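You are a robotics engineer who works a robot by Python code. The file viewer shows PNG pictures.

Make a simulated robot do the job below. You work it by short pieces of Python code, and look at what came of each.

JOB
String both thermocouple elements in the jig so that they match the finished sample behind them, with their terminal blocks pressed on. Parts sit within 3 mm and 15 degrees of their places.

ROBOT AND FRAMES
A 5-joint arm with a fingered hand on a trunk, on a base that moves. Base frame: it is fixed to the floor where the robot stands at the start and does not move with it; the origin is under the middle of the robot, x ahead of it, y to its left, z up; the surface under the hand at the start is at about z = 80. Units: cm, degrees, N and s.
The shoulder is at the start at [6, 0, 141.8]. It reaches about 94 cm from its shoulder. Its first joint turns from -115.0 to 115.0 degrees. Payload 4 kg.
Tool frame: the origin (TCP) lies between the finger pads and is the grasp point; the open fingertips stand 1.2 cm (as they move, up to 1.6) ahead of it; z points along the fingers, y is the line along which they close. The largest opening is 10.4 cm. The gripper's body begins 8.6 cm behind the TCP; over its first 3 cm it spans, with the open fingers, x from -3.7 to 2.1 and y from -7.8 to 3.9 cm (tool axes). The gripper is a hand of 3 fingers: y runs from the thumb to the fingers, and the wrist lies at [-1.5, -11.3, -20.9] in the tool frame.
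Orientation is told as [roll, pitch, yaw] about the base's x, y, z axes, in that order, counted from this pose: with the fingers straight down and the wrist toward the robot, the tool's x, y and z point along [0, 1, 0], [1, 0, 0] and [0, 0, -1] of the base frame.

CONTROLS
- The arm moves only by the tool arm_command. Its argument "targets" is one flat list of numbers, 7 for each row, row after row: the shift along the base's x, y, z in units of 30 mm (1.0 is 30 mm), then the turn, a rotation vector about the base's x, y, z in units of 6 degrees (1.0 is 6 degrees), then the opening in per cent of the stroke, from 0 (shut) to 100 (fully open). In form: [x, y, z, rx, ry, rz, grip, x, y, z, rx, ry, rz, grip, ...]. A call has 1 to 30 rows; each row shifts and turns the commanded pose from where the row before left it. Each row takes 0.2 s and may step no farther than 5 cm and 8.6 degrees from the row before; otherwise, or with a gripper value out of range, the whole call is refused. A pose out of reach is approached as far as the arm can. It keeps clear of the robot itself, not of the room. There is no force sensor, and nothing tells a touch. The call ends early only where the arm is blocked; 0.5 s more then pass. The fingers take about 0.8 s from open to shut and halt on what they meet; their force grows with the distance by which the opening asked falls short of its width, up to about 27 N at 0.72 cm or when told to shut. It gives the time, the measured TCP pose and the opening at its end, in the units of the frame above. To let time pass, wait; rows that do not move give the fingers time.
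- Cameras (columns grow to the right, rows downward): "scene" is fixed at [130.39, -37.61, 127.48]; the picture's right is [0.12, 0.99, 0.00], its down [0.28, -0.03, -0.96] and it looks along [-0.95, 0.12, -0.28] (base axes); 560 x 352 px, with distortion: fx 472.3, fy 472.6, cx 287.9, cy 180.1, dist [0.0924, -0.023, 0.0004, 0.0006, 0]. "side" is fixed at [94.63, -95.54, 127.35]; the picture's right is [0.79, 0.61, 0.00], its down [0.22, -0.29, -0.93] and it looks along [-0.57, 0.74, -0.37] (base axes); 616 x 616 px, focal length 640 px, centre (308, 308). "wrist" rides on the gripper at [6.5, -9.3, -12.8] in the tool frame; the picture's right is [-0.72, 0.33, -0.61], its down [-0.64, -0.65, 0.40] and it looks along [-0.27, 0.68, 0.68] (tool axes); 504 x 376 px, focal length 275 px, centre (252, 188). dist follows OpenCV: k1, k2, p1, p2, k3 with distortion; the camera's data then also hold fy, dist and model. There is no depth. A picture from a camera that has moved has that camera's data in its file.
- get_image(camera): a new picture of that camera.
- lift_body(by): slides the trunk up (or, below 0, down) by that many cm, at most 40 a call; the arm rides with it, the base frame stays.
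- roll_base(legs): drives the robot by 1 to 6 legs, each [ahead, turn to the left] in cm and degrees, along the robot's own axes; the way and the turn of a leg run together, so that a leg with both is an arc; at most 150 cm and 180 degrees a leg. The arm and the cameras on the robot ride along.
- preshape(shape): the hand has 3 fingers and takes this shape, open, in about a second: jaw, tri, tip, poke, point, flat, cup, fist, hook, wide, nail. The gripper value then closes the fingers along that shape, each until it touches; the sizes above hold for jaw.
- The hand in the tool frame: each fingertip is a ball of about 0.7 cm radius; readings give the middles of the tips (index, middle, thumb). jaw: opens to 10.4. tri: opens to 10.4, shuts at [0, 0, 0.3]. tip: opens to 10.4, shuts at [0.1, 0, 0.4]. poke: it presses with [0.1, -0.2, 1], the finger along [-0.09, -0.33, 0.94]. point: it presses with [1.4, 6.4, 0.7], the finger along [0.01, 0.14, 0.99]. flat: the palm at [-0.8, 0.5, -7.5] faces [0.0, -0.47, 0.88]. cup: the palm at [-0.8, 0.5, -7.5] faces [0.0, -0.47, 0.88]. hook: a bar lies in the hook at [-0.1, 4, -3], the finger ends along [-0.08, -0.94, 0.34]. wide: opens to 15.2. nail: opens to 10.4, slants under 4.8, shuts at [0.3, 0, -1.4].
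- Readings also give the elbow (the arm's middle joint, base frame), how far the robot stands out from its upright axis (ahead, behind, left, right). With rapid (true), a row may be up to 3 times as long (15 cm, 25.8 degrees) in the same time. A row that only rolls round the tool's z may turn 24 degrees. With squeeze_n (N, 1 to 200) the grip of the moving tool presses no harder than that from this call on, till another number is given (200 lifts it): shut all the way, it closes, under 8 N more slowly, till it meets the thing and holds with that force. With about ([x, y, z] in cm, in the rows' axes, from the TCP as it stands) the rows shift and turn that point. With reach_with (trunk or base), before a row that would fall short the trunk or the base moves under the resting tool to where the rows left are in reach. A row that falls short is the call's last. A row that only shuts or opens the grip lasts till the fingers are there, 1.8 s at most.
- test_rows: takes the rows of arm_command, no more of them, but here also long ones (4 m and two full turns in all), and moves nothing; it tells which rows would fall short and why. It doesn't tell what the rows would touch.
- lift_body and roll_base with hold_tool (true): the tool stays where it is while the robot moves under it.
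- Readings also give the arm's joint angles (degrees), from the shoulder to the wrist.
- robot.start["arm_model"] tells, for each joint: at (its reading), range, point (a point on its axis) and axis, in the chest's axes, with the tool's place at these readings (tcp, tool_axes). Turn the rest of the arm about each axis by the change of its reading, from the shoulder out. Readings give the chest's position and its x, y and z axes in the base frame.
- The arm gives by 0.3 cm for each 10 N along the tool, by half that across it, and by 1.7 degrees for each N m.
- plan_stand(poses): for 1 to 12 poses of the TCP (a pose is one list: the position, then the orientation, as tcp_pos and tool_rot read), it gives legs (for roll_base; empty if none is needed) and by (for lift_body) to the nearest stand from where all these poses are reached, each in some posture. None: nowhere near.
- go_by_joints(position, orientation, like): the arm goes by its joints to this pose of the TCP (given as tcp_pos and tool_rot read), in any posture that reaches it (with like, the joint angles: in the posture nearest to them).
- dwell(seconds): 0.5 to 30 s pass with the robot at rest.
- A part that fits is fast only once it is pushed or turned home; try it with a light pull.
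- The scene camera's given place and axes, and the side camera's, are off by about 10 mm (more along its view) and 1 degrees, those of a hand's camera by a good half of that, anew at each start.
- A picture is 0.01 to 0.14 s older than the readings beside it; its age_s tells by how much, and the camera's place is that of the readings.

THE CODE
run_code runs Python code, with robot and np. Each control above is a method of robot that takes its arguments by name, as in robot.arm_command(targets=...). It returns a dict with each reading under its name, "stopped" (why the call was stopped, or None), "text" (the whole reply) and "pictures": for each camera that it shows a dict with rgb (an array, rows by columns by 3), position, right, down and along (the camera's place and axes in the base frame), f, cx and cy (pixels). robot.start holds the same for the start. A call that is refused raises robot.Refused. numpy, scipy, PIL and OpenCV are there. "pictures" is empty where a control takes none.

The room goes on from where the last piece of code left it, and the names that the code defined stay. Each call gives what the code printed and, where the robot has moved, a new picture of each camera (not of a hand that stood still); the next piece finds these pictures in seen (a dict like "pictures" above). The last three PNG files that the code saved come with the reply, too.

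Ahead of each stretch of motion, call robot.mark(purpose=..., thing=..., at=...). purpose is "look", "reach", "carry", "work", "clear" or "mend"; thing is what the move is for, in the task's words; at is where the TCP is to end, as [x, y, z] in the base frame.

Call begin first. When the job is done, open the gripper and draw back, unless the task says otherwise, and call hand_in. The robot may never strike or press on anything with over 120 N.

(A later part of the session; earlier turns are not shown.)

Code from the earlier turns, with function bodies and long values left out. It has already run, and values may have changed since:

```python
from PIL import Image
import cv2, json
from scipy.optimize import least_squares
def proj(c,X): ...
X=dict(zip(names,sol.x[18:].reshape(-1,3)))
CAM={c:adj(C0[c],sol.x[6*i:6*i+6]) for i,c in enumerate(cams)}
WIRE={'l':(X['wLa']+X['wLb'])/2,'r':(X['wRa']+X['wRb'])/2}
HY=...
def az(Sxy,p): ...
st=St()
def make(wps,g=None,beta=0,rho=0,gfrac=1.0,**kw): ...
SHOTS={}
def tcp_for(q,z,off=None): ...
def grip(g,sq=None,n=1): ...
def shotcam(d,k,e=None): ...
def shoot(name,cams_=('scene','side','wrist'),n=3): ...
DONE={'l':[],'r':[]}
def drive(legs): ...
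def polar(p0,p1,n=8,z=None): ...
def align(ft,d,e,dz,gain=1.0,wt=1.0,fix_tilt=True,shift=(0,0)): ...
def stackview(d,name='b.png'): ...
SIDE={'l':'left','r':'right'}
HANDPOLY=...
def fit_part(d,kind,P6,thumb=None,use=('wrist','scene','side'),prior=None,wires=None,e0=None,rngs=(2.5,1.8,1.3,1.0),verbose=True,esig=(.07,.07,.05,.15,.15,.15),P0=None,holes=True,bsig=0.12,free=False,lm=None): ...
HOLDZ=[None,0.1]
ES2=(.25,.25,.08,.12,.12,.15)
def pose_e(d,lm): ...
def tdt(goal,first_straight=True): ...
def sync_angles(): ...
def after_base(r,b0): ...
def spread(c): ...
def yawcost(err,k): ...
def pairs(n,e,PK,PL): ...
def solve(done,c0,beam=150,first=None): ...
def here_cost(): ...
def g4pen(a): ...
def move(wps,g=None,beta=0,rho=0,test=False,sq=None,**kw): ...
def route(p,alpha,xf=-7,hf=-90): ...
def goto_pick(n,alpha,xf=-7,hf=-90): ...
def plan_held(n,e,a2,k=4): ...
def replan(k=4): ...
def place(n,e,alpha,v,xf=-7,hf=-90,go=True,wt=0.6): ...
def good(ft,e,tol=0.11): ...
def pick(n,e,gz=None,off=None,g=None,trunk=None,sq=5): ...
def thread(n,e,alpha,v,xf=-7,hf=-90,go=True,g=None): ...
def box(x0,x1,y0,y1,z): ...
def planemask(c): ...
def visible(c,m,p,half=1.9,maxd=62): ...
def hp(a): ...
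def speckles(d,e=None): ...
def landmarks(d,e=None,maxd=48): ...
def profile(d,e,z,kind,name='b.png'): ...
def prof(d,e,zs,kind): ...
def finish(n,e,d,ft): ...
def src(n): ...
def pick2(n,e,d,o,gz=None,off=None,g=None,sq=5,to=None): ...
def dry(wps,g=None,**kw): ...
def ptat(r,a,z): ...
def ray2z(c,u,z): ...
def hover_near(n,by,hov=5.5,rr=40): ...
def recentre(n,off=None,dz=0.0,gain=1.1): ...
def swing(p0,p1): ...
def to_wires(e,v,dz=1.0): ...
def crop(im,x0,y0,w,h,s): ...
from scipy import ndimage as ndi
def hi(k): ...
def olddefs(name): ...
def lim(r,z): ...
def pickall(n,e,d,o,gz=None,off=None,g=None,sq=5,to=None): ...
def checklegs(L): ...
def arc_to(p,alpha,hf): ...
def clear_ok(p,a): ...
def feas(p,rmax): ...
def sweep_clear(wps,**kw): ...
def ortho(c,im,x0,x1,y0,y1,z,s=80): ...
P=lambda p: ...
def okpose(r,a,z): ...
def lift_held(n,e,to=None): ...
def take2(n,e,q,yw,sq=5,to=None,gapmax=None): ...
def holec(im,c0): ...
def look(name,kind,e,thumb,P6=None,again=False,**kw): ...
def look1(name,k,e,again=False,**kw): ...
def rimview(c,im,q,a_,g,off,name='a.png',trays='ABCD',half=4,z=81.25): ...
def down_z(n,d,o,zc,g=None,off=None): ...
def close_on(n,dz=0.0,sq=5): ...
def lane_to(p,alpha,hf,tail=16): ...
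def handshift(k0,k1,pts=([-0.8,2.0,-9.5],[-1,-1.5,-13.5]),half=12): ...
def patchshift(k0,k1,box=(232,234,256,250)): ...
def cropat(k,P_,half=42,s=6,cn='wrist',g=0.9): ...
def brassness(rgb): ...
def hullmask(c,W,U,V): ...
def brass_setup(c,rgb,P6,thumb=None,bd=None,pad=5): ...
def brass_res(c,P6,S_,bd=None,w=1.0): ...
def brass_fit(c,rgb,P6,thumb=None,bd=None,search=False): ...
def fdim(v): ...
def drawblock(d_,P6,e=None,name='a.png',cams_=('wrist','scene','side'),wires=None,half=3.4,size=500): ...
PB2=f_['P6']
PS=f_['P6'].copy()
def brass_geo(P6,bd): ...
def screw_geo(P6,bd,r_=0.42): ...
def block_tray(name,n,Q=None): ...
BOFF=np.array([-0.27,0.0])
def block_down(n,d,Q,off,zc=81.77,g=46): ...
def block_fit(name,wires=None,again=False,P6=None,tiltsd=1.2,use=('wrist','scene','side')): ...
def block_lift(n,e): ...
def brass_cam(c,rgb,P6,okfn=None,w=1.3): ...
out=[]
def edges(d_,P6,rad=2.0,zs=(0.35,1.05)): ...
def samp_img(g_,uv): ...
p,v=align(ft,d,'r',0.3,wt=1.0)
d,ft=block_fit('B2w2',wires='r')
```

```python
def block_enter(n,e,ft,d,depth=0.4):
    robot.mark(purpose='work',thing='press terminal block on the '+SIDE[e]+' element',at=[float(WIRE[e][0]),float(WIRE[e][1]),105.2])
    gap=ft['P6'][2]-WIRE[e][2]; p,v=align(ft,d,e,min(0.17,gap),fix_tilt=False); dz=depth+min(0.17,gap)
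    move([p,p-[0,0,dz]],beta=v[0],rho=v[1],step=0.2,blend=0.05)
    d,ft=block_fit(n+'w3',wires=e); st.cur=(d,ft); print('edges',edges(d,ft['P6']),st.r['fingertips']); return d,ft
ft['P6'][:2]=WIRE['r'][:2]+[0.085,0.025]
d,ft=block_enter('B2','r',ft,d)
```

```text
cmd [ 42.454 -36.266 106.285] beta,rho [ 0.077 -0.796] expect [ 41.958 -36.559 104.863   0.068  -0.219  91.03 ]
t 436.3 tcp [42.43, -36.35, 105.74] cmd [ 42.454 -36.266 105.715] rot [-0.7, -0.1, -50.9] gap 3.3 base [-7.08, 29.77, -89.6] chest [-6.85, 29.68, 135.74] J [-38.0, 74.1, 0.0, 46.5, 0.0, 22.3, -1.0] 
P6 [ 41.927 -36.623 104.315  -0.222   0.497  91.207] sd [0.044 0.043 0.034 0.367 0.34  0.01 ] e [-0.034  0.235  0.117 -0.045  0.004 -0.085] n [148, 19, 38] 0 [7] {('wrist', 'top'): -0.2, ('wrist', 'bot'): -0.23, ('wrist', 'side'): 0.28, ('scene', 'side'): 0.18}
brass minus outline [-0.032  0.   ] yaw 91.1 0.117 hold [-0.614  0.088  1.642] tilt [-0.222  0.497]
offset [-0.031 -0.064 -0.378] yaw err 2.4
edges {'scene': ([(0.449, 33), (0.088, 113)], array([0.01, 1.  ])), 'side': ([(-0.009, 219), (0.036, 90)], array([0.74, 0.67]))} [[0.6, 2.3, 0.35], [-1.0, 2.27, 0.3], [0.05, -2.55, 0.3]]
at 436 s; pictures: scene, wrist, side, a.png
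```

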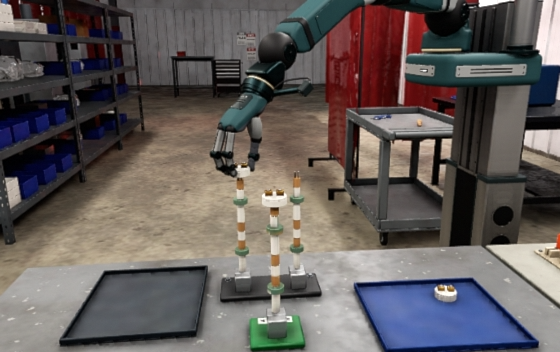

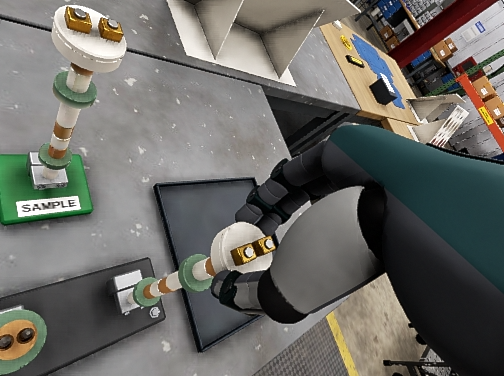

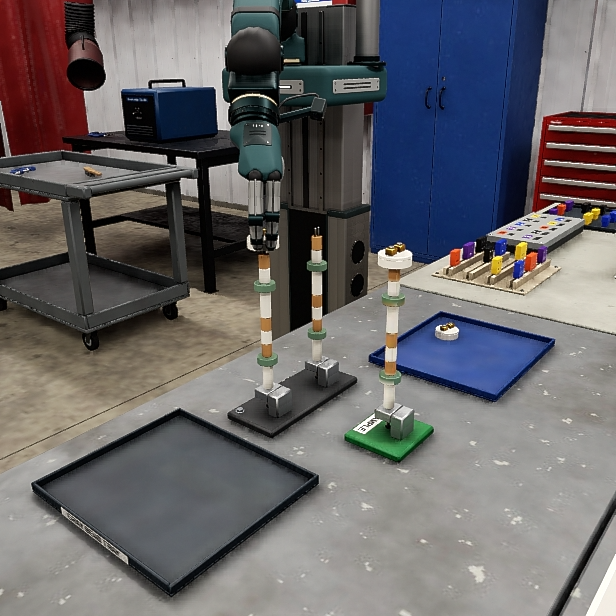

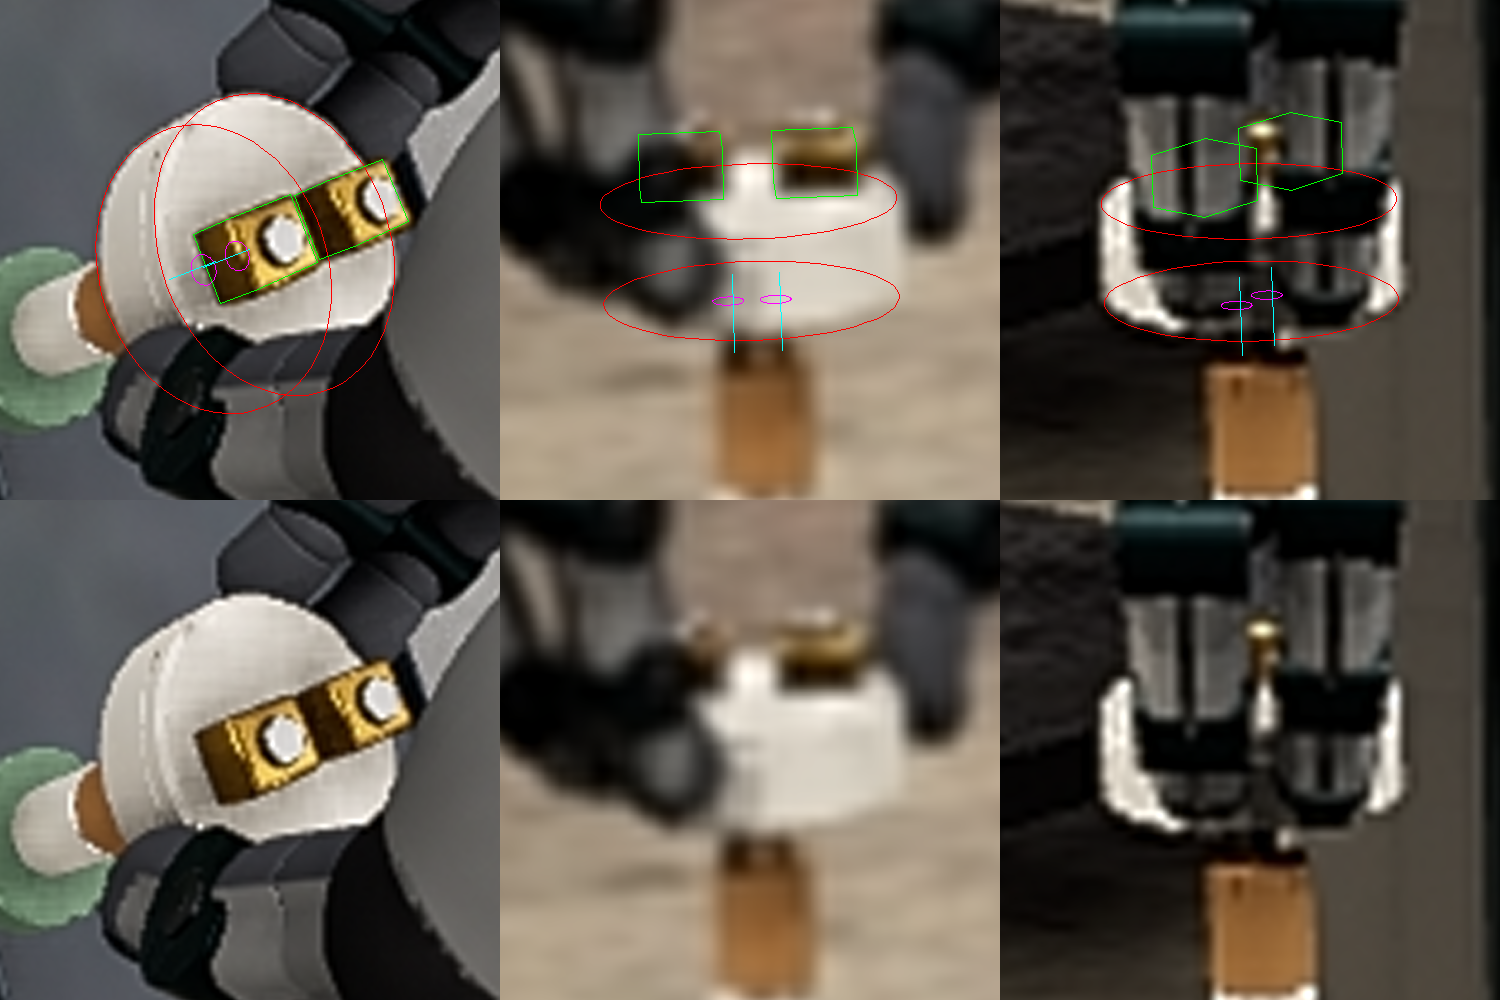

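```python
zc0=st.p[2]; zb0=ft['P6'][2]
dz=zb0-103.68+0.3
move([st.p+[0.015,0.015,-dz]],beta=st.beta,rho=st.rho,step=0.22,sq=20)
Q=ft['P6'].copy(); Q[2]=103.75; HOLDZ[:]=[1.6,0.3]
d,ft=block_fit('B2w4',wires='r',P6=Q); st.cur=(d,ft); print('edges',edges(d,ft['P6']),st.r['fingertips'])
print('commanded drop',zc0-st.p[2],'block drop',zb0-ft['P6'][2],'hand z',d['r']['tcp_pos'][2],d['r']['raw_tcp']); stackview(d)
```

```text
t 438.2 tcp [42.37, -36.16, 105.14] cmd [ 42.469 -36.251 104.78 ] rot [-0.5, -0.2, -50.8] gap 3.08 base [-7.08, 29.78, -89.6] chest [-6.81, 29.66, 135.82] J [-38.0, 75.0, 0.0, 46.1, 0.0, 21.7, -1.0] 
P6 [ 41.927 -36.558 103.678   0.805  -0.554  90.767] sd [0.047 0.042 0.036 0.387 0.361 0.01 ] e [ 0.007  0.15   0.03  -0.022 -0.019 -0.036] n [134, 16, 18] 0 [7] {('wrist', 'side'): 0.22, ('scene', 'bot'): 0.16}
brass minus outline [ 0.022 -0.006] yaw 91.0 0.099 hold [-0.556 -0.085  1.401] tilt [ 0.805 -0.554]
offset [-0.031  0.    -1.015] yaw err 2.3
edges {'scene': ([(0.356, 30), (0.024, 152)], array([0.01, 1.  ])), 'side': ([(-0.021, 217), (-0.005, 28)], array([0.75, 0.67]))} [[0.61, 2.02, 0.39], [-1.09, 2.33, 0.48], [-0.02, -2.34, 0.3]]
commanded drop 0.9346283778019 block drop 0.6365671545875671 hand z 105.04249169184801 [42.37, -36.16, 105.14]
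at 438 s; pictures: scene, wrist, side, a.png, b.png
```

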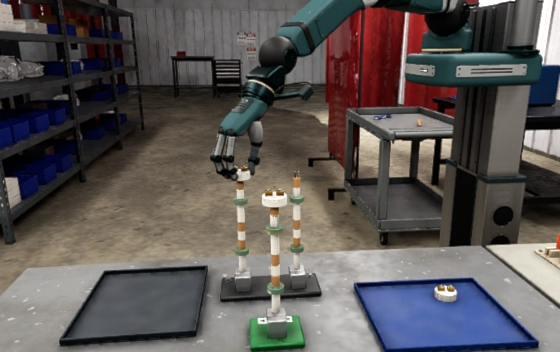

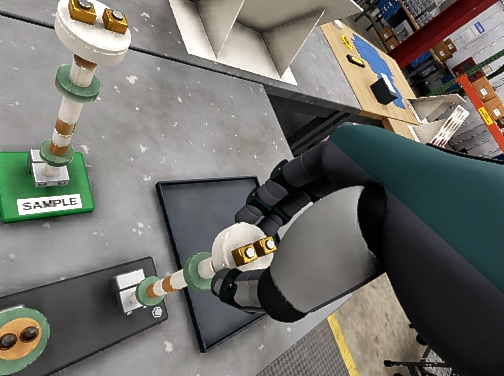

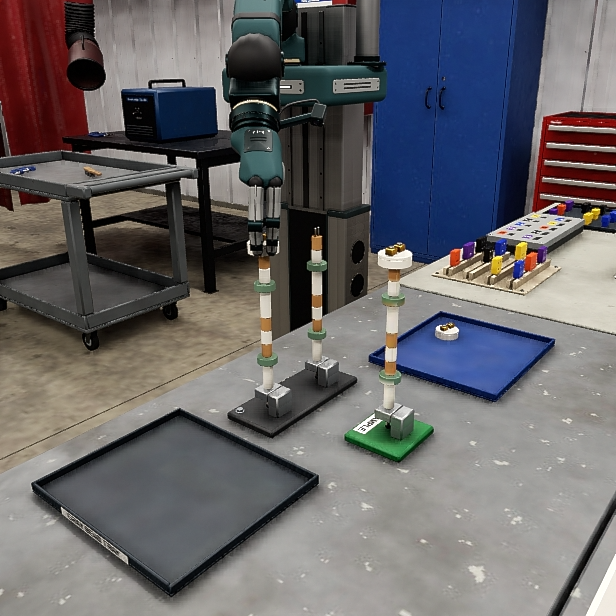

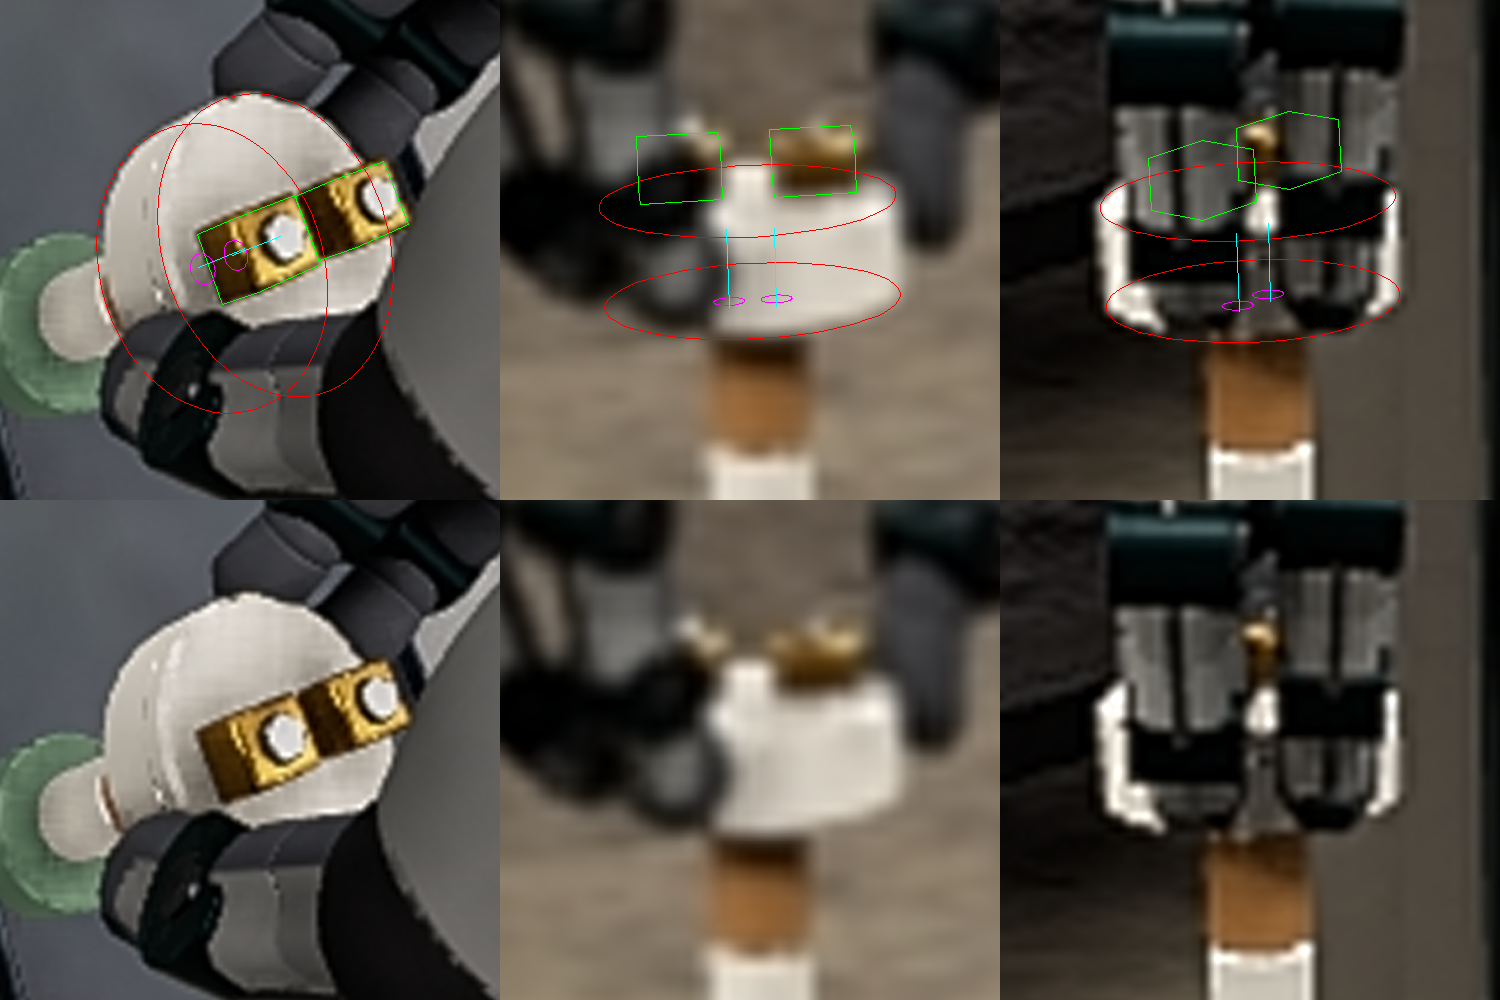

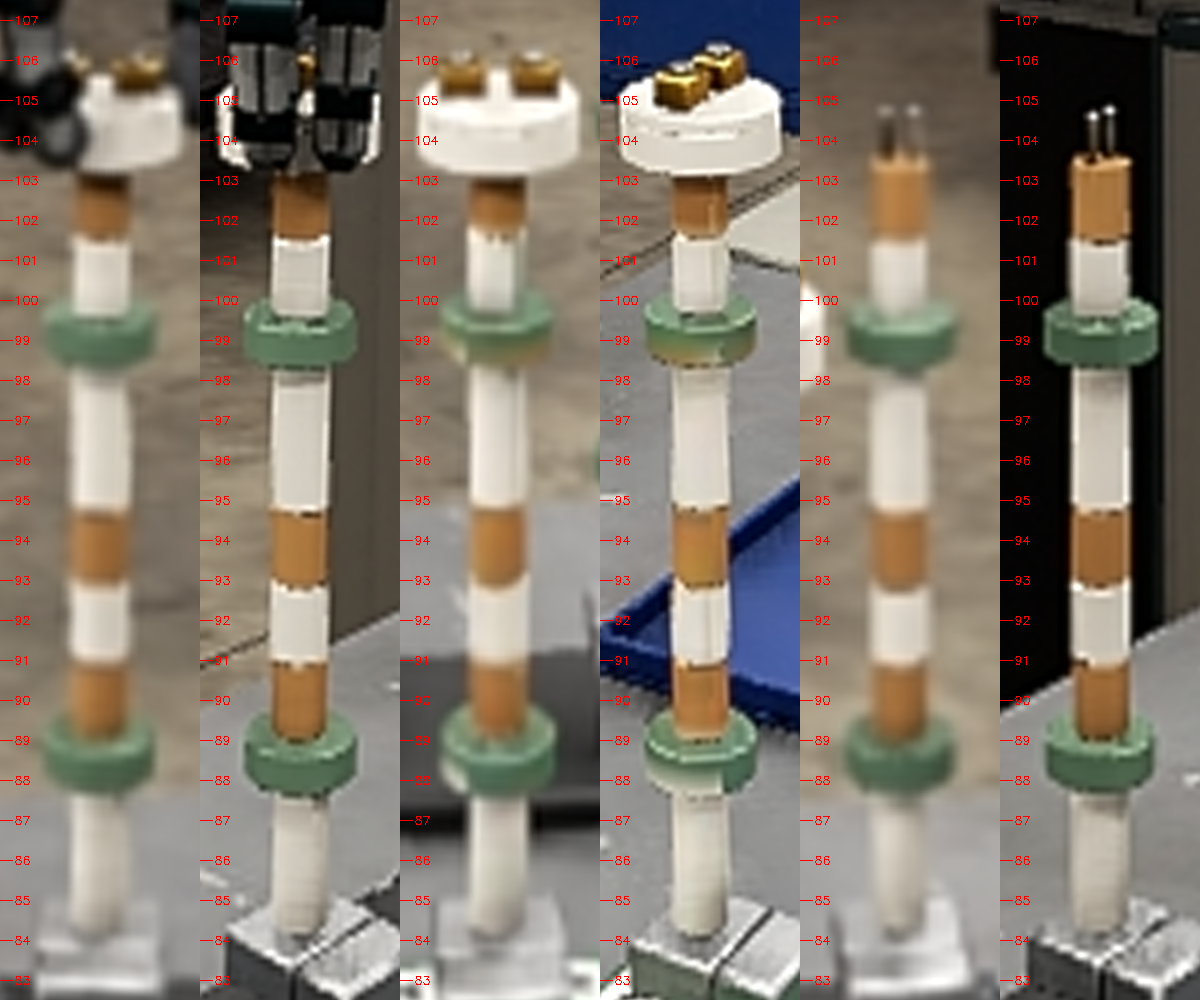

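```python
d,ft=st.cur; Q=ft['P6'].copy(); print(Q); d2,ft2=block_fit('B2w5',wires='r',P6=Q); stackview(d2); print(st.r['text'][:1500])
Image.fromarray(np.asarray(d2['side']['rgb']).astype(np.uint8)).save('c.png')
```

```text
[ 41.927 -36.558 103.678   0.805  -0.554  91.018]
P6 [ 41.941 -36.557 103.673   0.779  -0.505  91.027] sd [0.045 0.042 0.036 0.386 0.36  0.01 ] e [ 0.022  0.153  0.027 -0.029 -0.008 -0.05 ] n [136, 16, 18] 0 [7] {('wrist', 'side'): 0.22}
brass minus outline [ 0.021 -0.006] yaw 91.0 0.099 hold [-0.558 -0.083  1.403] tilt [ 0.779 -0.505]
offset [-0.017  0.001 -1.021] yaw err 2.3
clock: 438.2
tcp_pos: [42.37, -36.16, 105.14]
tool_rot: [-0.5, -0.2, -50.8]
finger_gap: 3.08
shape: jaw
fingertips: [[0.61, 2.02, 0.39], [-1.09, 2.33, 0.48], [-0.02, -2.34, 0.3]]
joint angles: [-38.0, 75.0, 0.0, 46.1, 0.0, 21.7, -1.0]
elbow: [14.26, -2.79, 141.21]
joints allow a turn about the tool's z of: [0.0, 0.0]
trunk travel left (down, up): [-87.2, 11.8]
robot x, y, heading: [-7.08, 29.78, -89.6]
stands out: [72.0, 28.6, 53.1, 32.6]
chest position: [-6.81, 29.66, 135.82]
chest axes: [[0.0046, -1.0, 0.0005], [1.0, 0.0046, -0.0001], [0.0001, 0.0005, 1.0]]
at 438 s; pictures: a.png, b.png, c.png
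```

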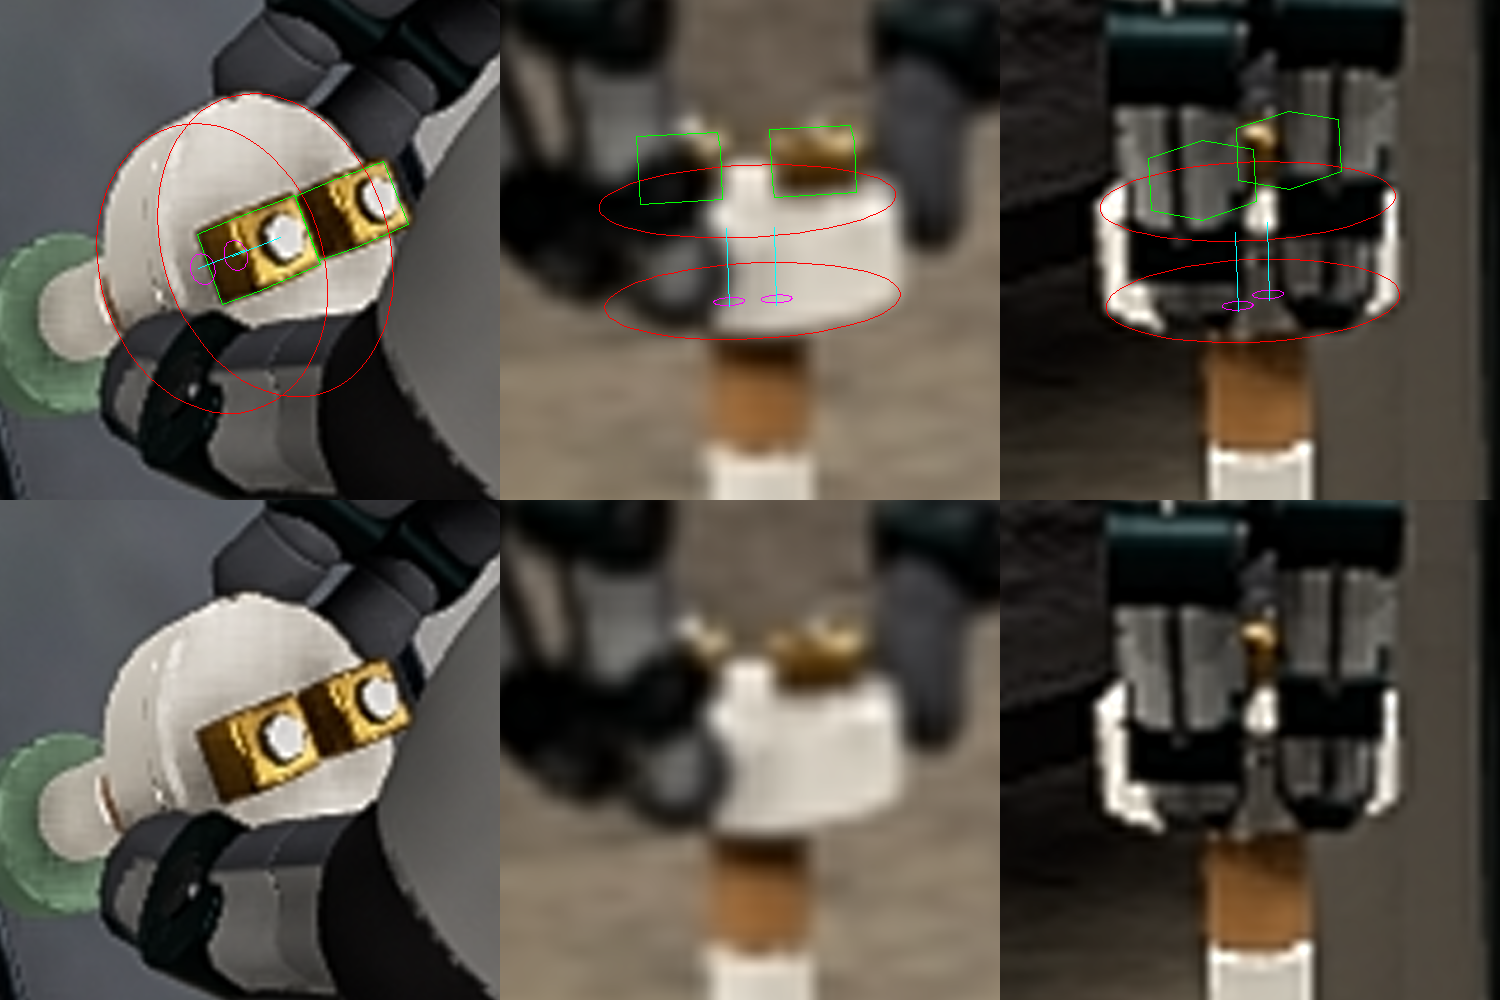

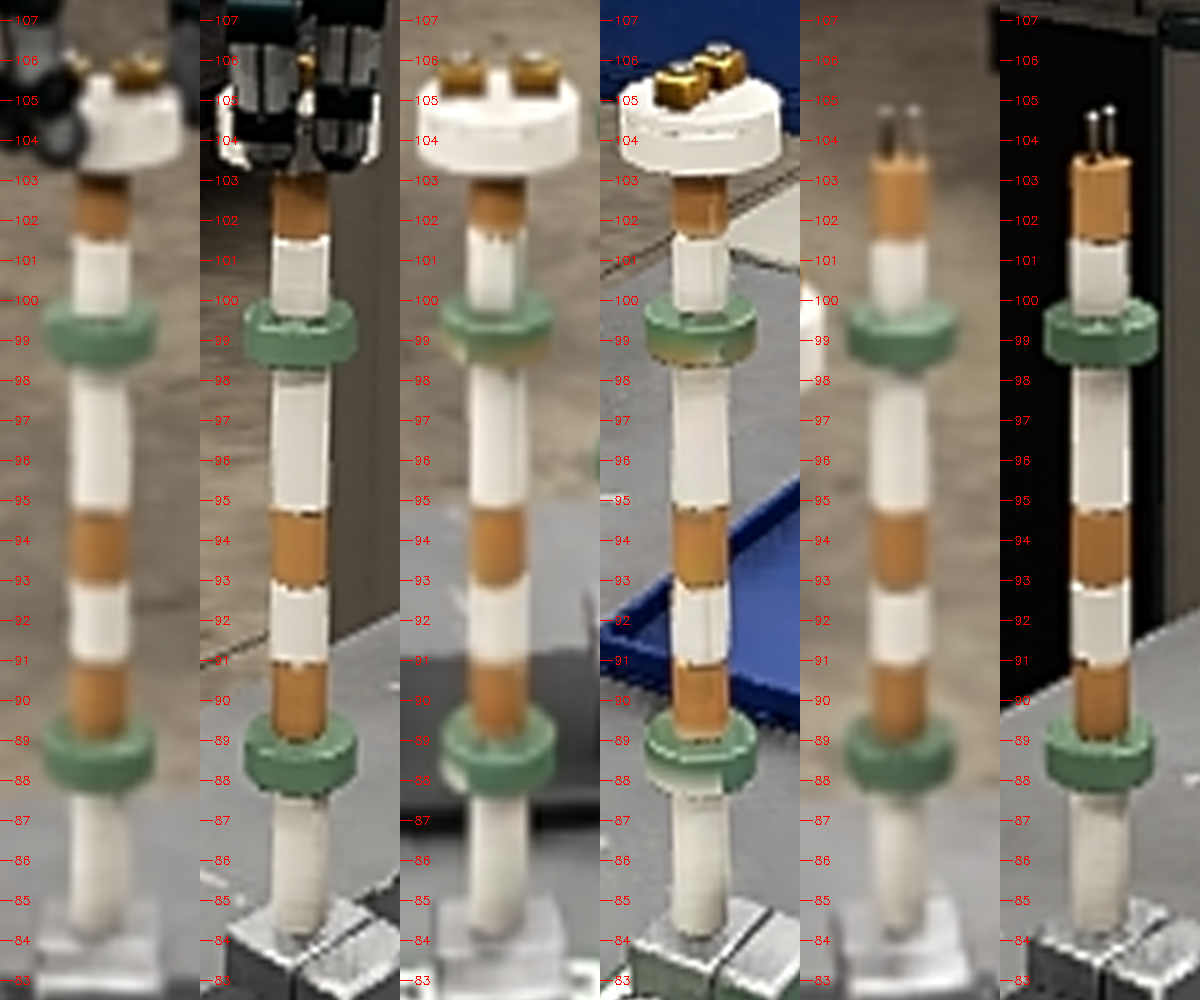

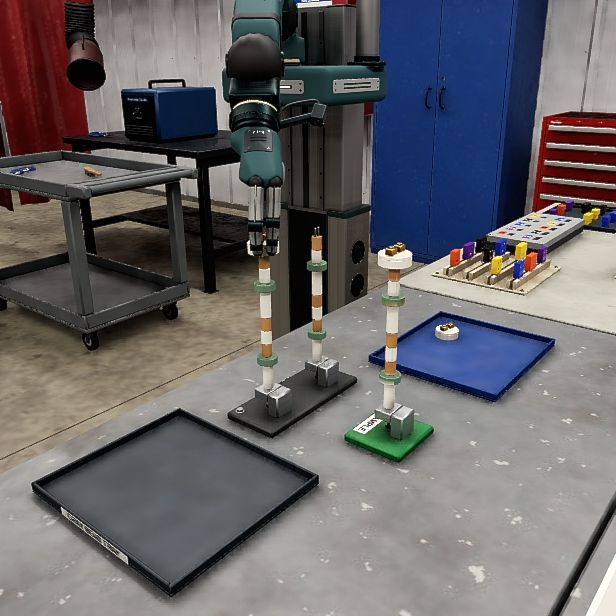

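```python
robot.mark(purpose='work',thing='light pull on the terminal block of the right element',at=[42.4,-36.2,105.5])
move([st.p+[0,0,0.27]],beta=st.beta,rho=st.rho,step=0.3,sq=20)
print(st.r['tcp_pos'],st.r['fingertips'])
move([st.p+[0,0,0.4]],beta=st.beta,rho=st.rho,step=0.2,sq=2.5)
print(st.p,st.r['tcp_pos'],st.r['fingertips'])
HOLDZ[0]=None
d3,ft3=block_fit('B2w6',wires='r',P6=Q); stackview(d3)
```

```text
t 438.7 tcp [42.36, -36.38, 105.08] cmd [ 42.469 -36.251 105.05 ] rot [-0.6, -0.1, -50.8] gap 2.93 base [-7.08, 29.78, -89.6] chest [-6.76, 29.61, 135.81] J [-38.0, 74.8, 0.0, 46.3, 0.0, 21.8, -1.0] 
[42.36, -36.38, 105.08] [[0.61, 2.02, 0.39], [-1.09, 2.33, 0.48], [-0.02, -2.34, 0.3]]
t 440.0 tcp [42.39, -36.34, 105.3] cmd [ 42.469 -36.251 105.45 ] rot [-0.6, -0.1, -51.0] gap 3.26 base [-7.08, 29.77, -89.6] chest [-6.77, 29.54, 135.9] J [-38.0, 74.4, 0.0, 46.6, 0.0, 21.8, -1.0] 
[ 42.469 -36.251 105.45 ] [42.39, -36.34, 105.3] [[0.61, 2.21, 0.46], [-1.12, 2.42, 0.43], [0.04, -2.53, 0.28]]
P6 [ 41.879 -36.526 103.671   0.254   0.012  90.838] sd [0.039 0.036 0.033 0.364 0.33  0.01 ] e [-0.048  0.054 -0.006 -0.037 -0.031 -0.002] n [147, 29, 42] 0 [7] {('wrist', 'top'): -0.18, ('wrist', 'side'): 0.27}
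brass minus outline [ 0.005 -0.   ] yaw 90.9 0.106 hold [-0.531 -0.042  1.707] tilt [0.254 0.012]
offset [-0.079  0.032 -1.022] yaw err 2.2
at 440 s; pictures: scene, wrist, side, a.png, b.png
```

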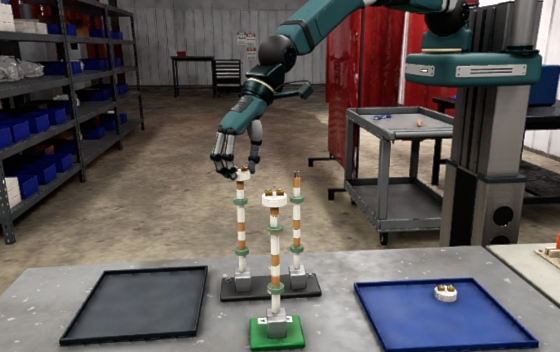

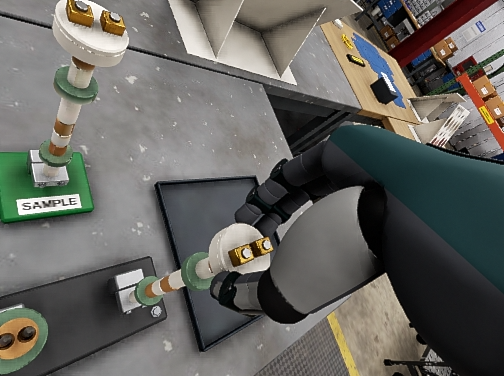

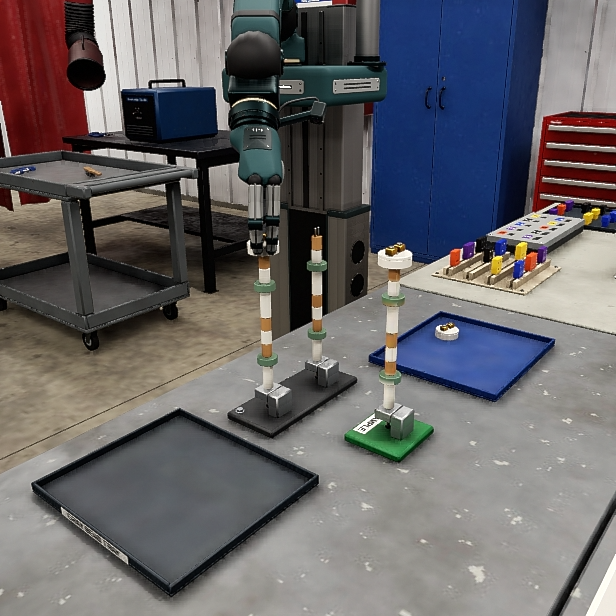

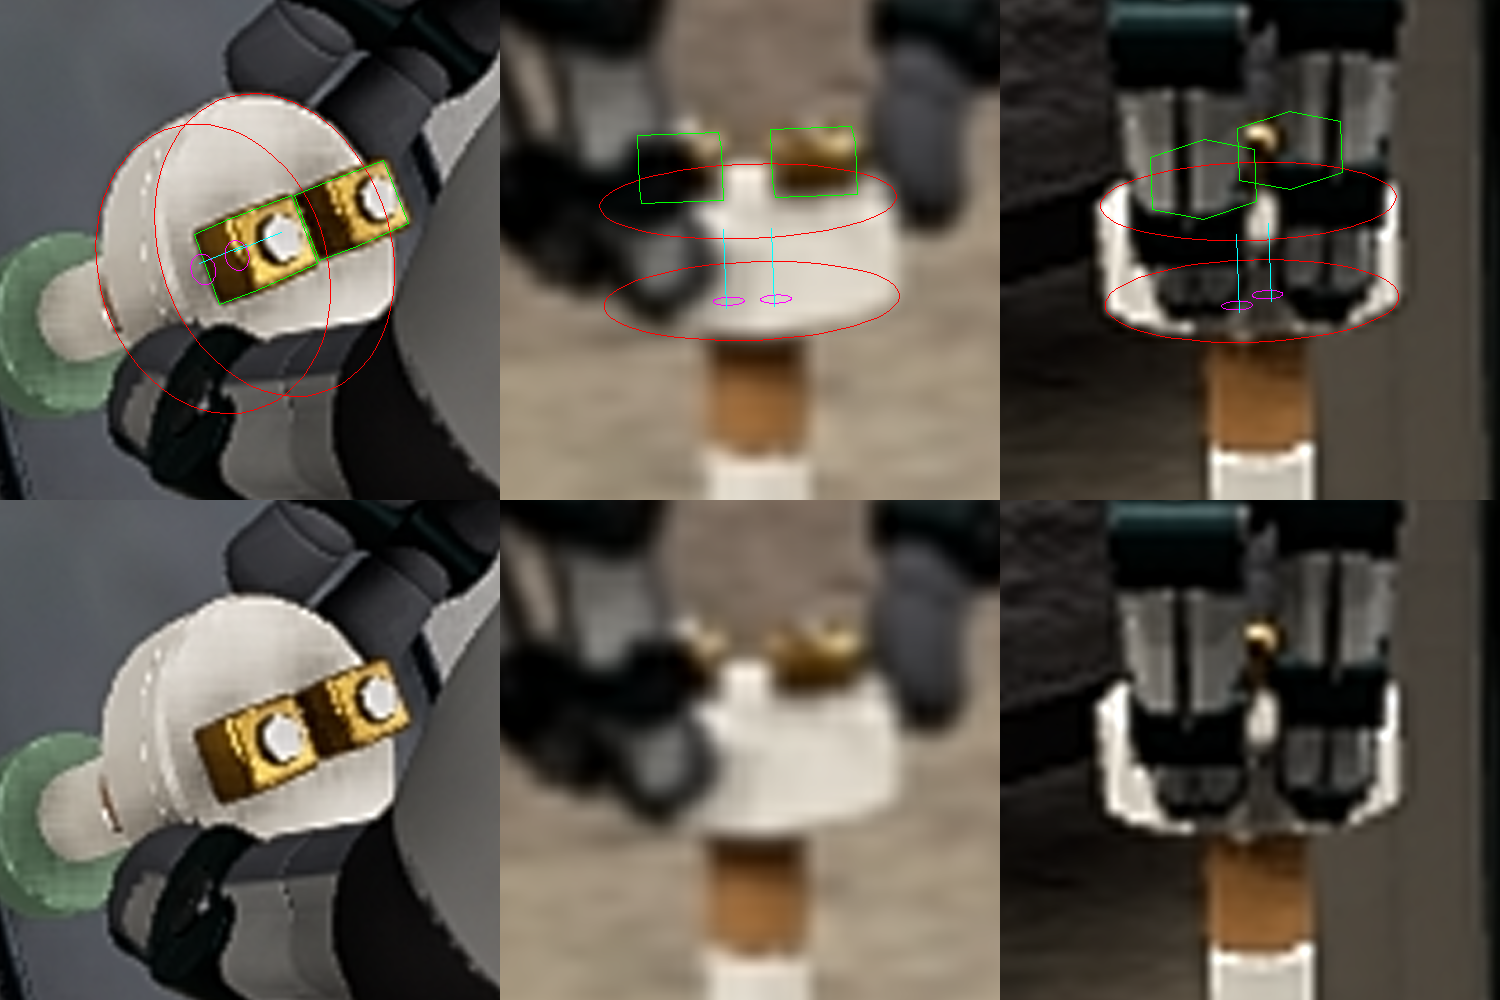

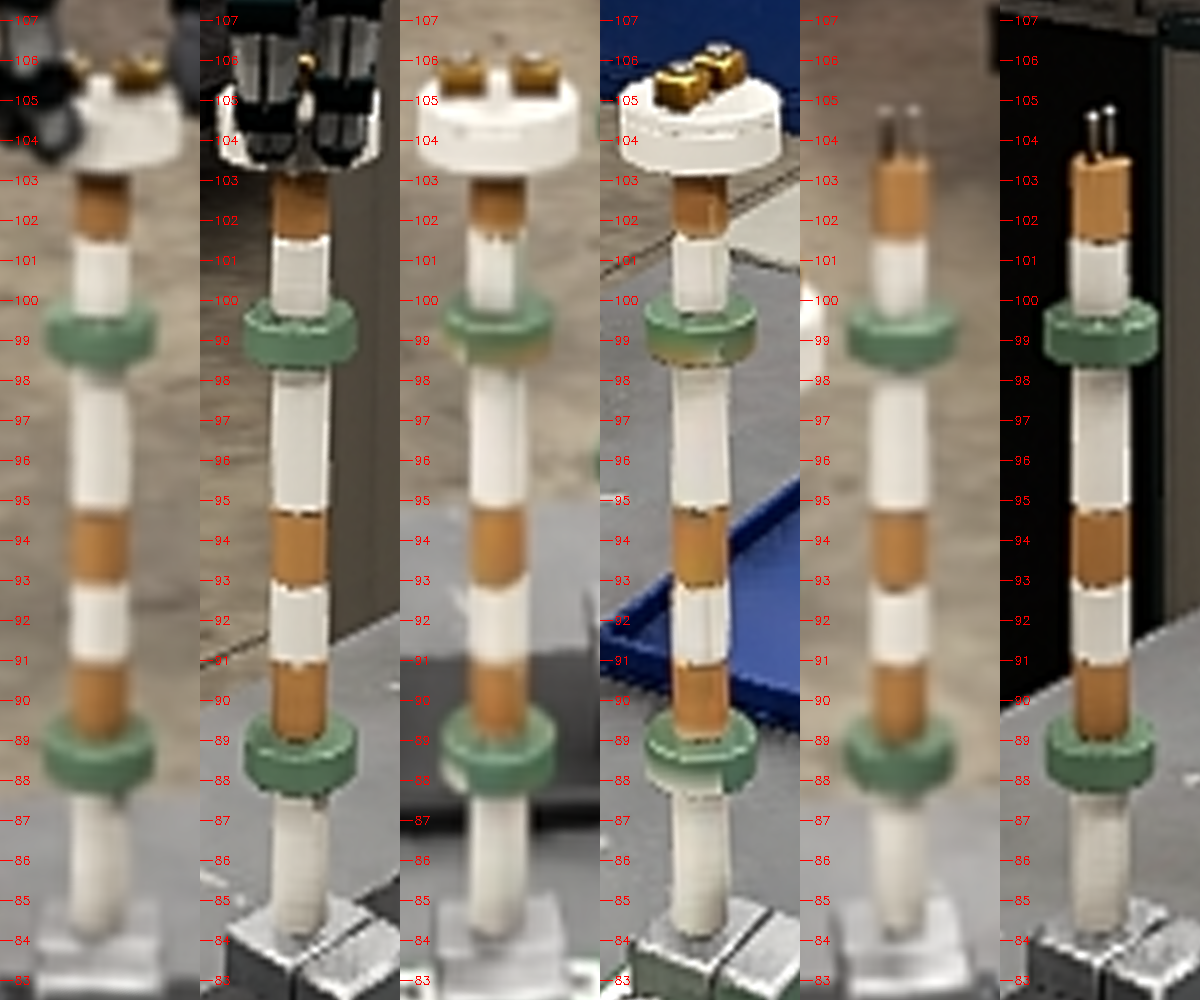

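```python
DONE['r'].append('B2'); n='B1'; e='l'
print(X[n],HY[n],BOFF,st.S)
robot.mark(purpose='clear',thing='terminal block on the right element',at=[float(st.p[0]),float(st.p[1]),109.3])
grip(52,7,n=1)
st.held=None; HOLDZ[0]=None
p0=np.r_[st.p[:2],109.3]
p=tcp_for(X[n],87.0,BOFF); print(p,az(st.S,p),az(st.S,p0))
arc=polar(p0,np.r_[p[:2],109.3],n=6)
for a,z in zip(arc,[109.5,109.5,108.5,105,99,92]): a[2]=z
print(np.array(arc))
rows,pp,_=make([p0]+arc+[p],52,0,0,step=4,blend=3)
P=st.p+np.cumsum(rows[:,:3]*3,0); print(P.round(1))
```

```text
[49.852  2.634 82.685] 77.2 [-0.27  0.  ] [-6.813 23.63 ]
t 441.2 tcp [42.28, -36.27, 105.6] cmd [ 42.469 -36.251 105.45 ] rot [-0.6, -0.1, -50.9] gap 5.4 base [-7.08, 29.77, -89.7] chest [-6.82, 29.57, 135.9] J [-38.0, 74.3, 0.0, 46.5, 0.0, 22.0, -1.0] 
[[0.59, 3.4, 0.52], [-1.14, 3.37, 0.42], [-0.04, -3.5, 0.32]]
[49.951  2.885 87.   ] (np.float64(-21.497614459321344), np.float64(60.43594545317353)) (np.float64(-51.65379221254228), np.float64(77.55248135997253))
[[ 45.575 -29.62  109.5  ]
 [ 47.91  -22.925 109.5  ]
 [ 49.488 -16.249 108.5  ]
 [ 50.333  -9.673 105.   ]
 [ 50.474  -3.271  99.   ]
 [ 49.951   2.885  92.   ]]
[[ 42.5 -36.3 107.2]
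 [ 43.2 -34.6 109.3]
 [ 44.9 -31.1 109.5]
 [ 46.3 -27.6 109.5]
 [ 47.5 -23.9 109.5]
 [ 48.5 -20.3 109.1]
 [ 49.3 -16.6 108.4]
 [ 49.9 -13.1 106.8]
 [ 50.3  -9.9 104.9]
 [ 50.4  -6.9 102.4]
 [ 50.4  -4.2  99.8]
 [ 50.3  -1.5  97. ]
 [ 50.1   1.   94.2]
 [ 50.    2.8  90.8]
 [ 50.    2.9  88.1]
 [ 50.    2.9  87. ]]
at 441 s; pictures: scene, wrist, side
```

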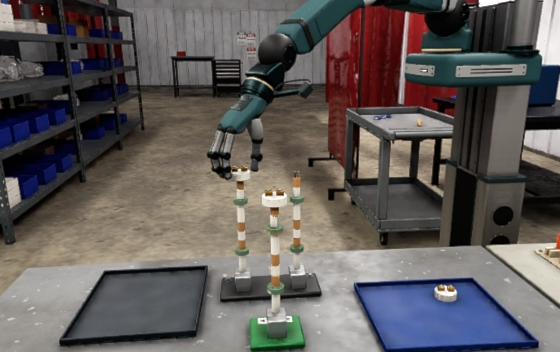

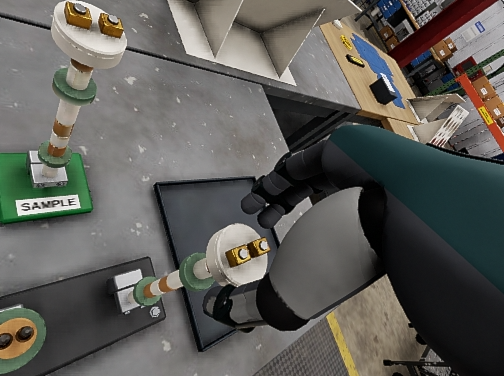

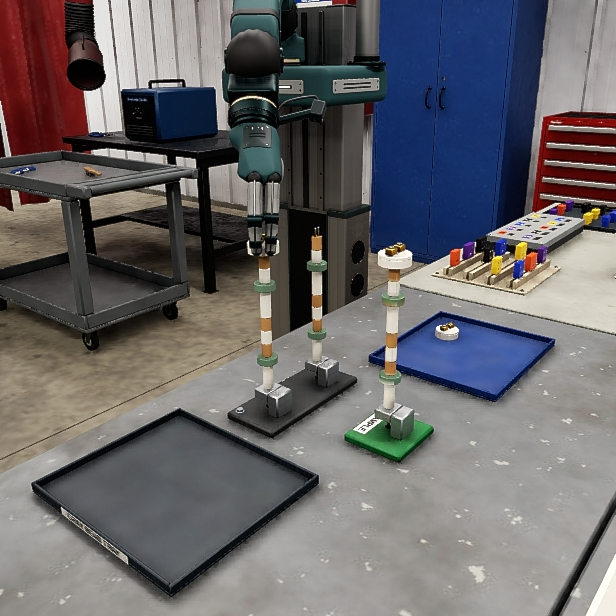

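```python
move([np.r_[st.p[:2],108.4]],g=52,beta=0,rho=0,step=2.5)
robot.mark(purpose='reach',thing='terminal block in the blue tray',at=[float(p[0]),float(p[1]),81.8])
move(arc+[p],g=52,step=4,blend=3)
d=shoot(n+'h'); Q=block_tray(n+'h',n); stackview(d,'c.png')
```

```text
t 442.1 tcp [42.18, -36.32, 108.48] cmd [ 42.469 -36.251 108.4  ] rot [0.0, 0.0, -51.6] gap 5.38 base [-7.08, 29.77, -89.6] chest [-6.82, 29.57, 135.9] J [-37.9, 71.0, 0.0, 48.1, 0.0, 24.1, -0.2] 
t 445.5 tcp [49.76, 2.73, 86.99] cmd [49.951  2.885 87.   ] rot [-0.1, -0.3, -21.5] gap 5.38 base [-7.08, 29.77, -89.6] chest [-6.81, 29.59, 135.9] J [-68.2, 76.2, 0.0, 85.0, 0.0, -18.5, -0.1] 
brass [49.81  2.57 77.45] 0.064 outline [49.83  2.59] foot in tool [-0.264  0.012  6.748]
at 446 s; pictures: scene, wrist, side, b.png, c.png
```

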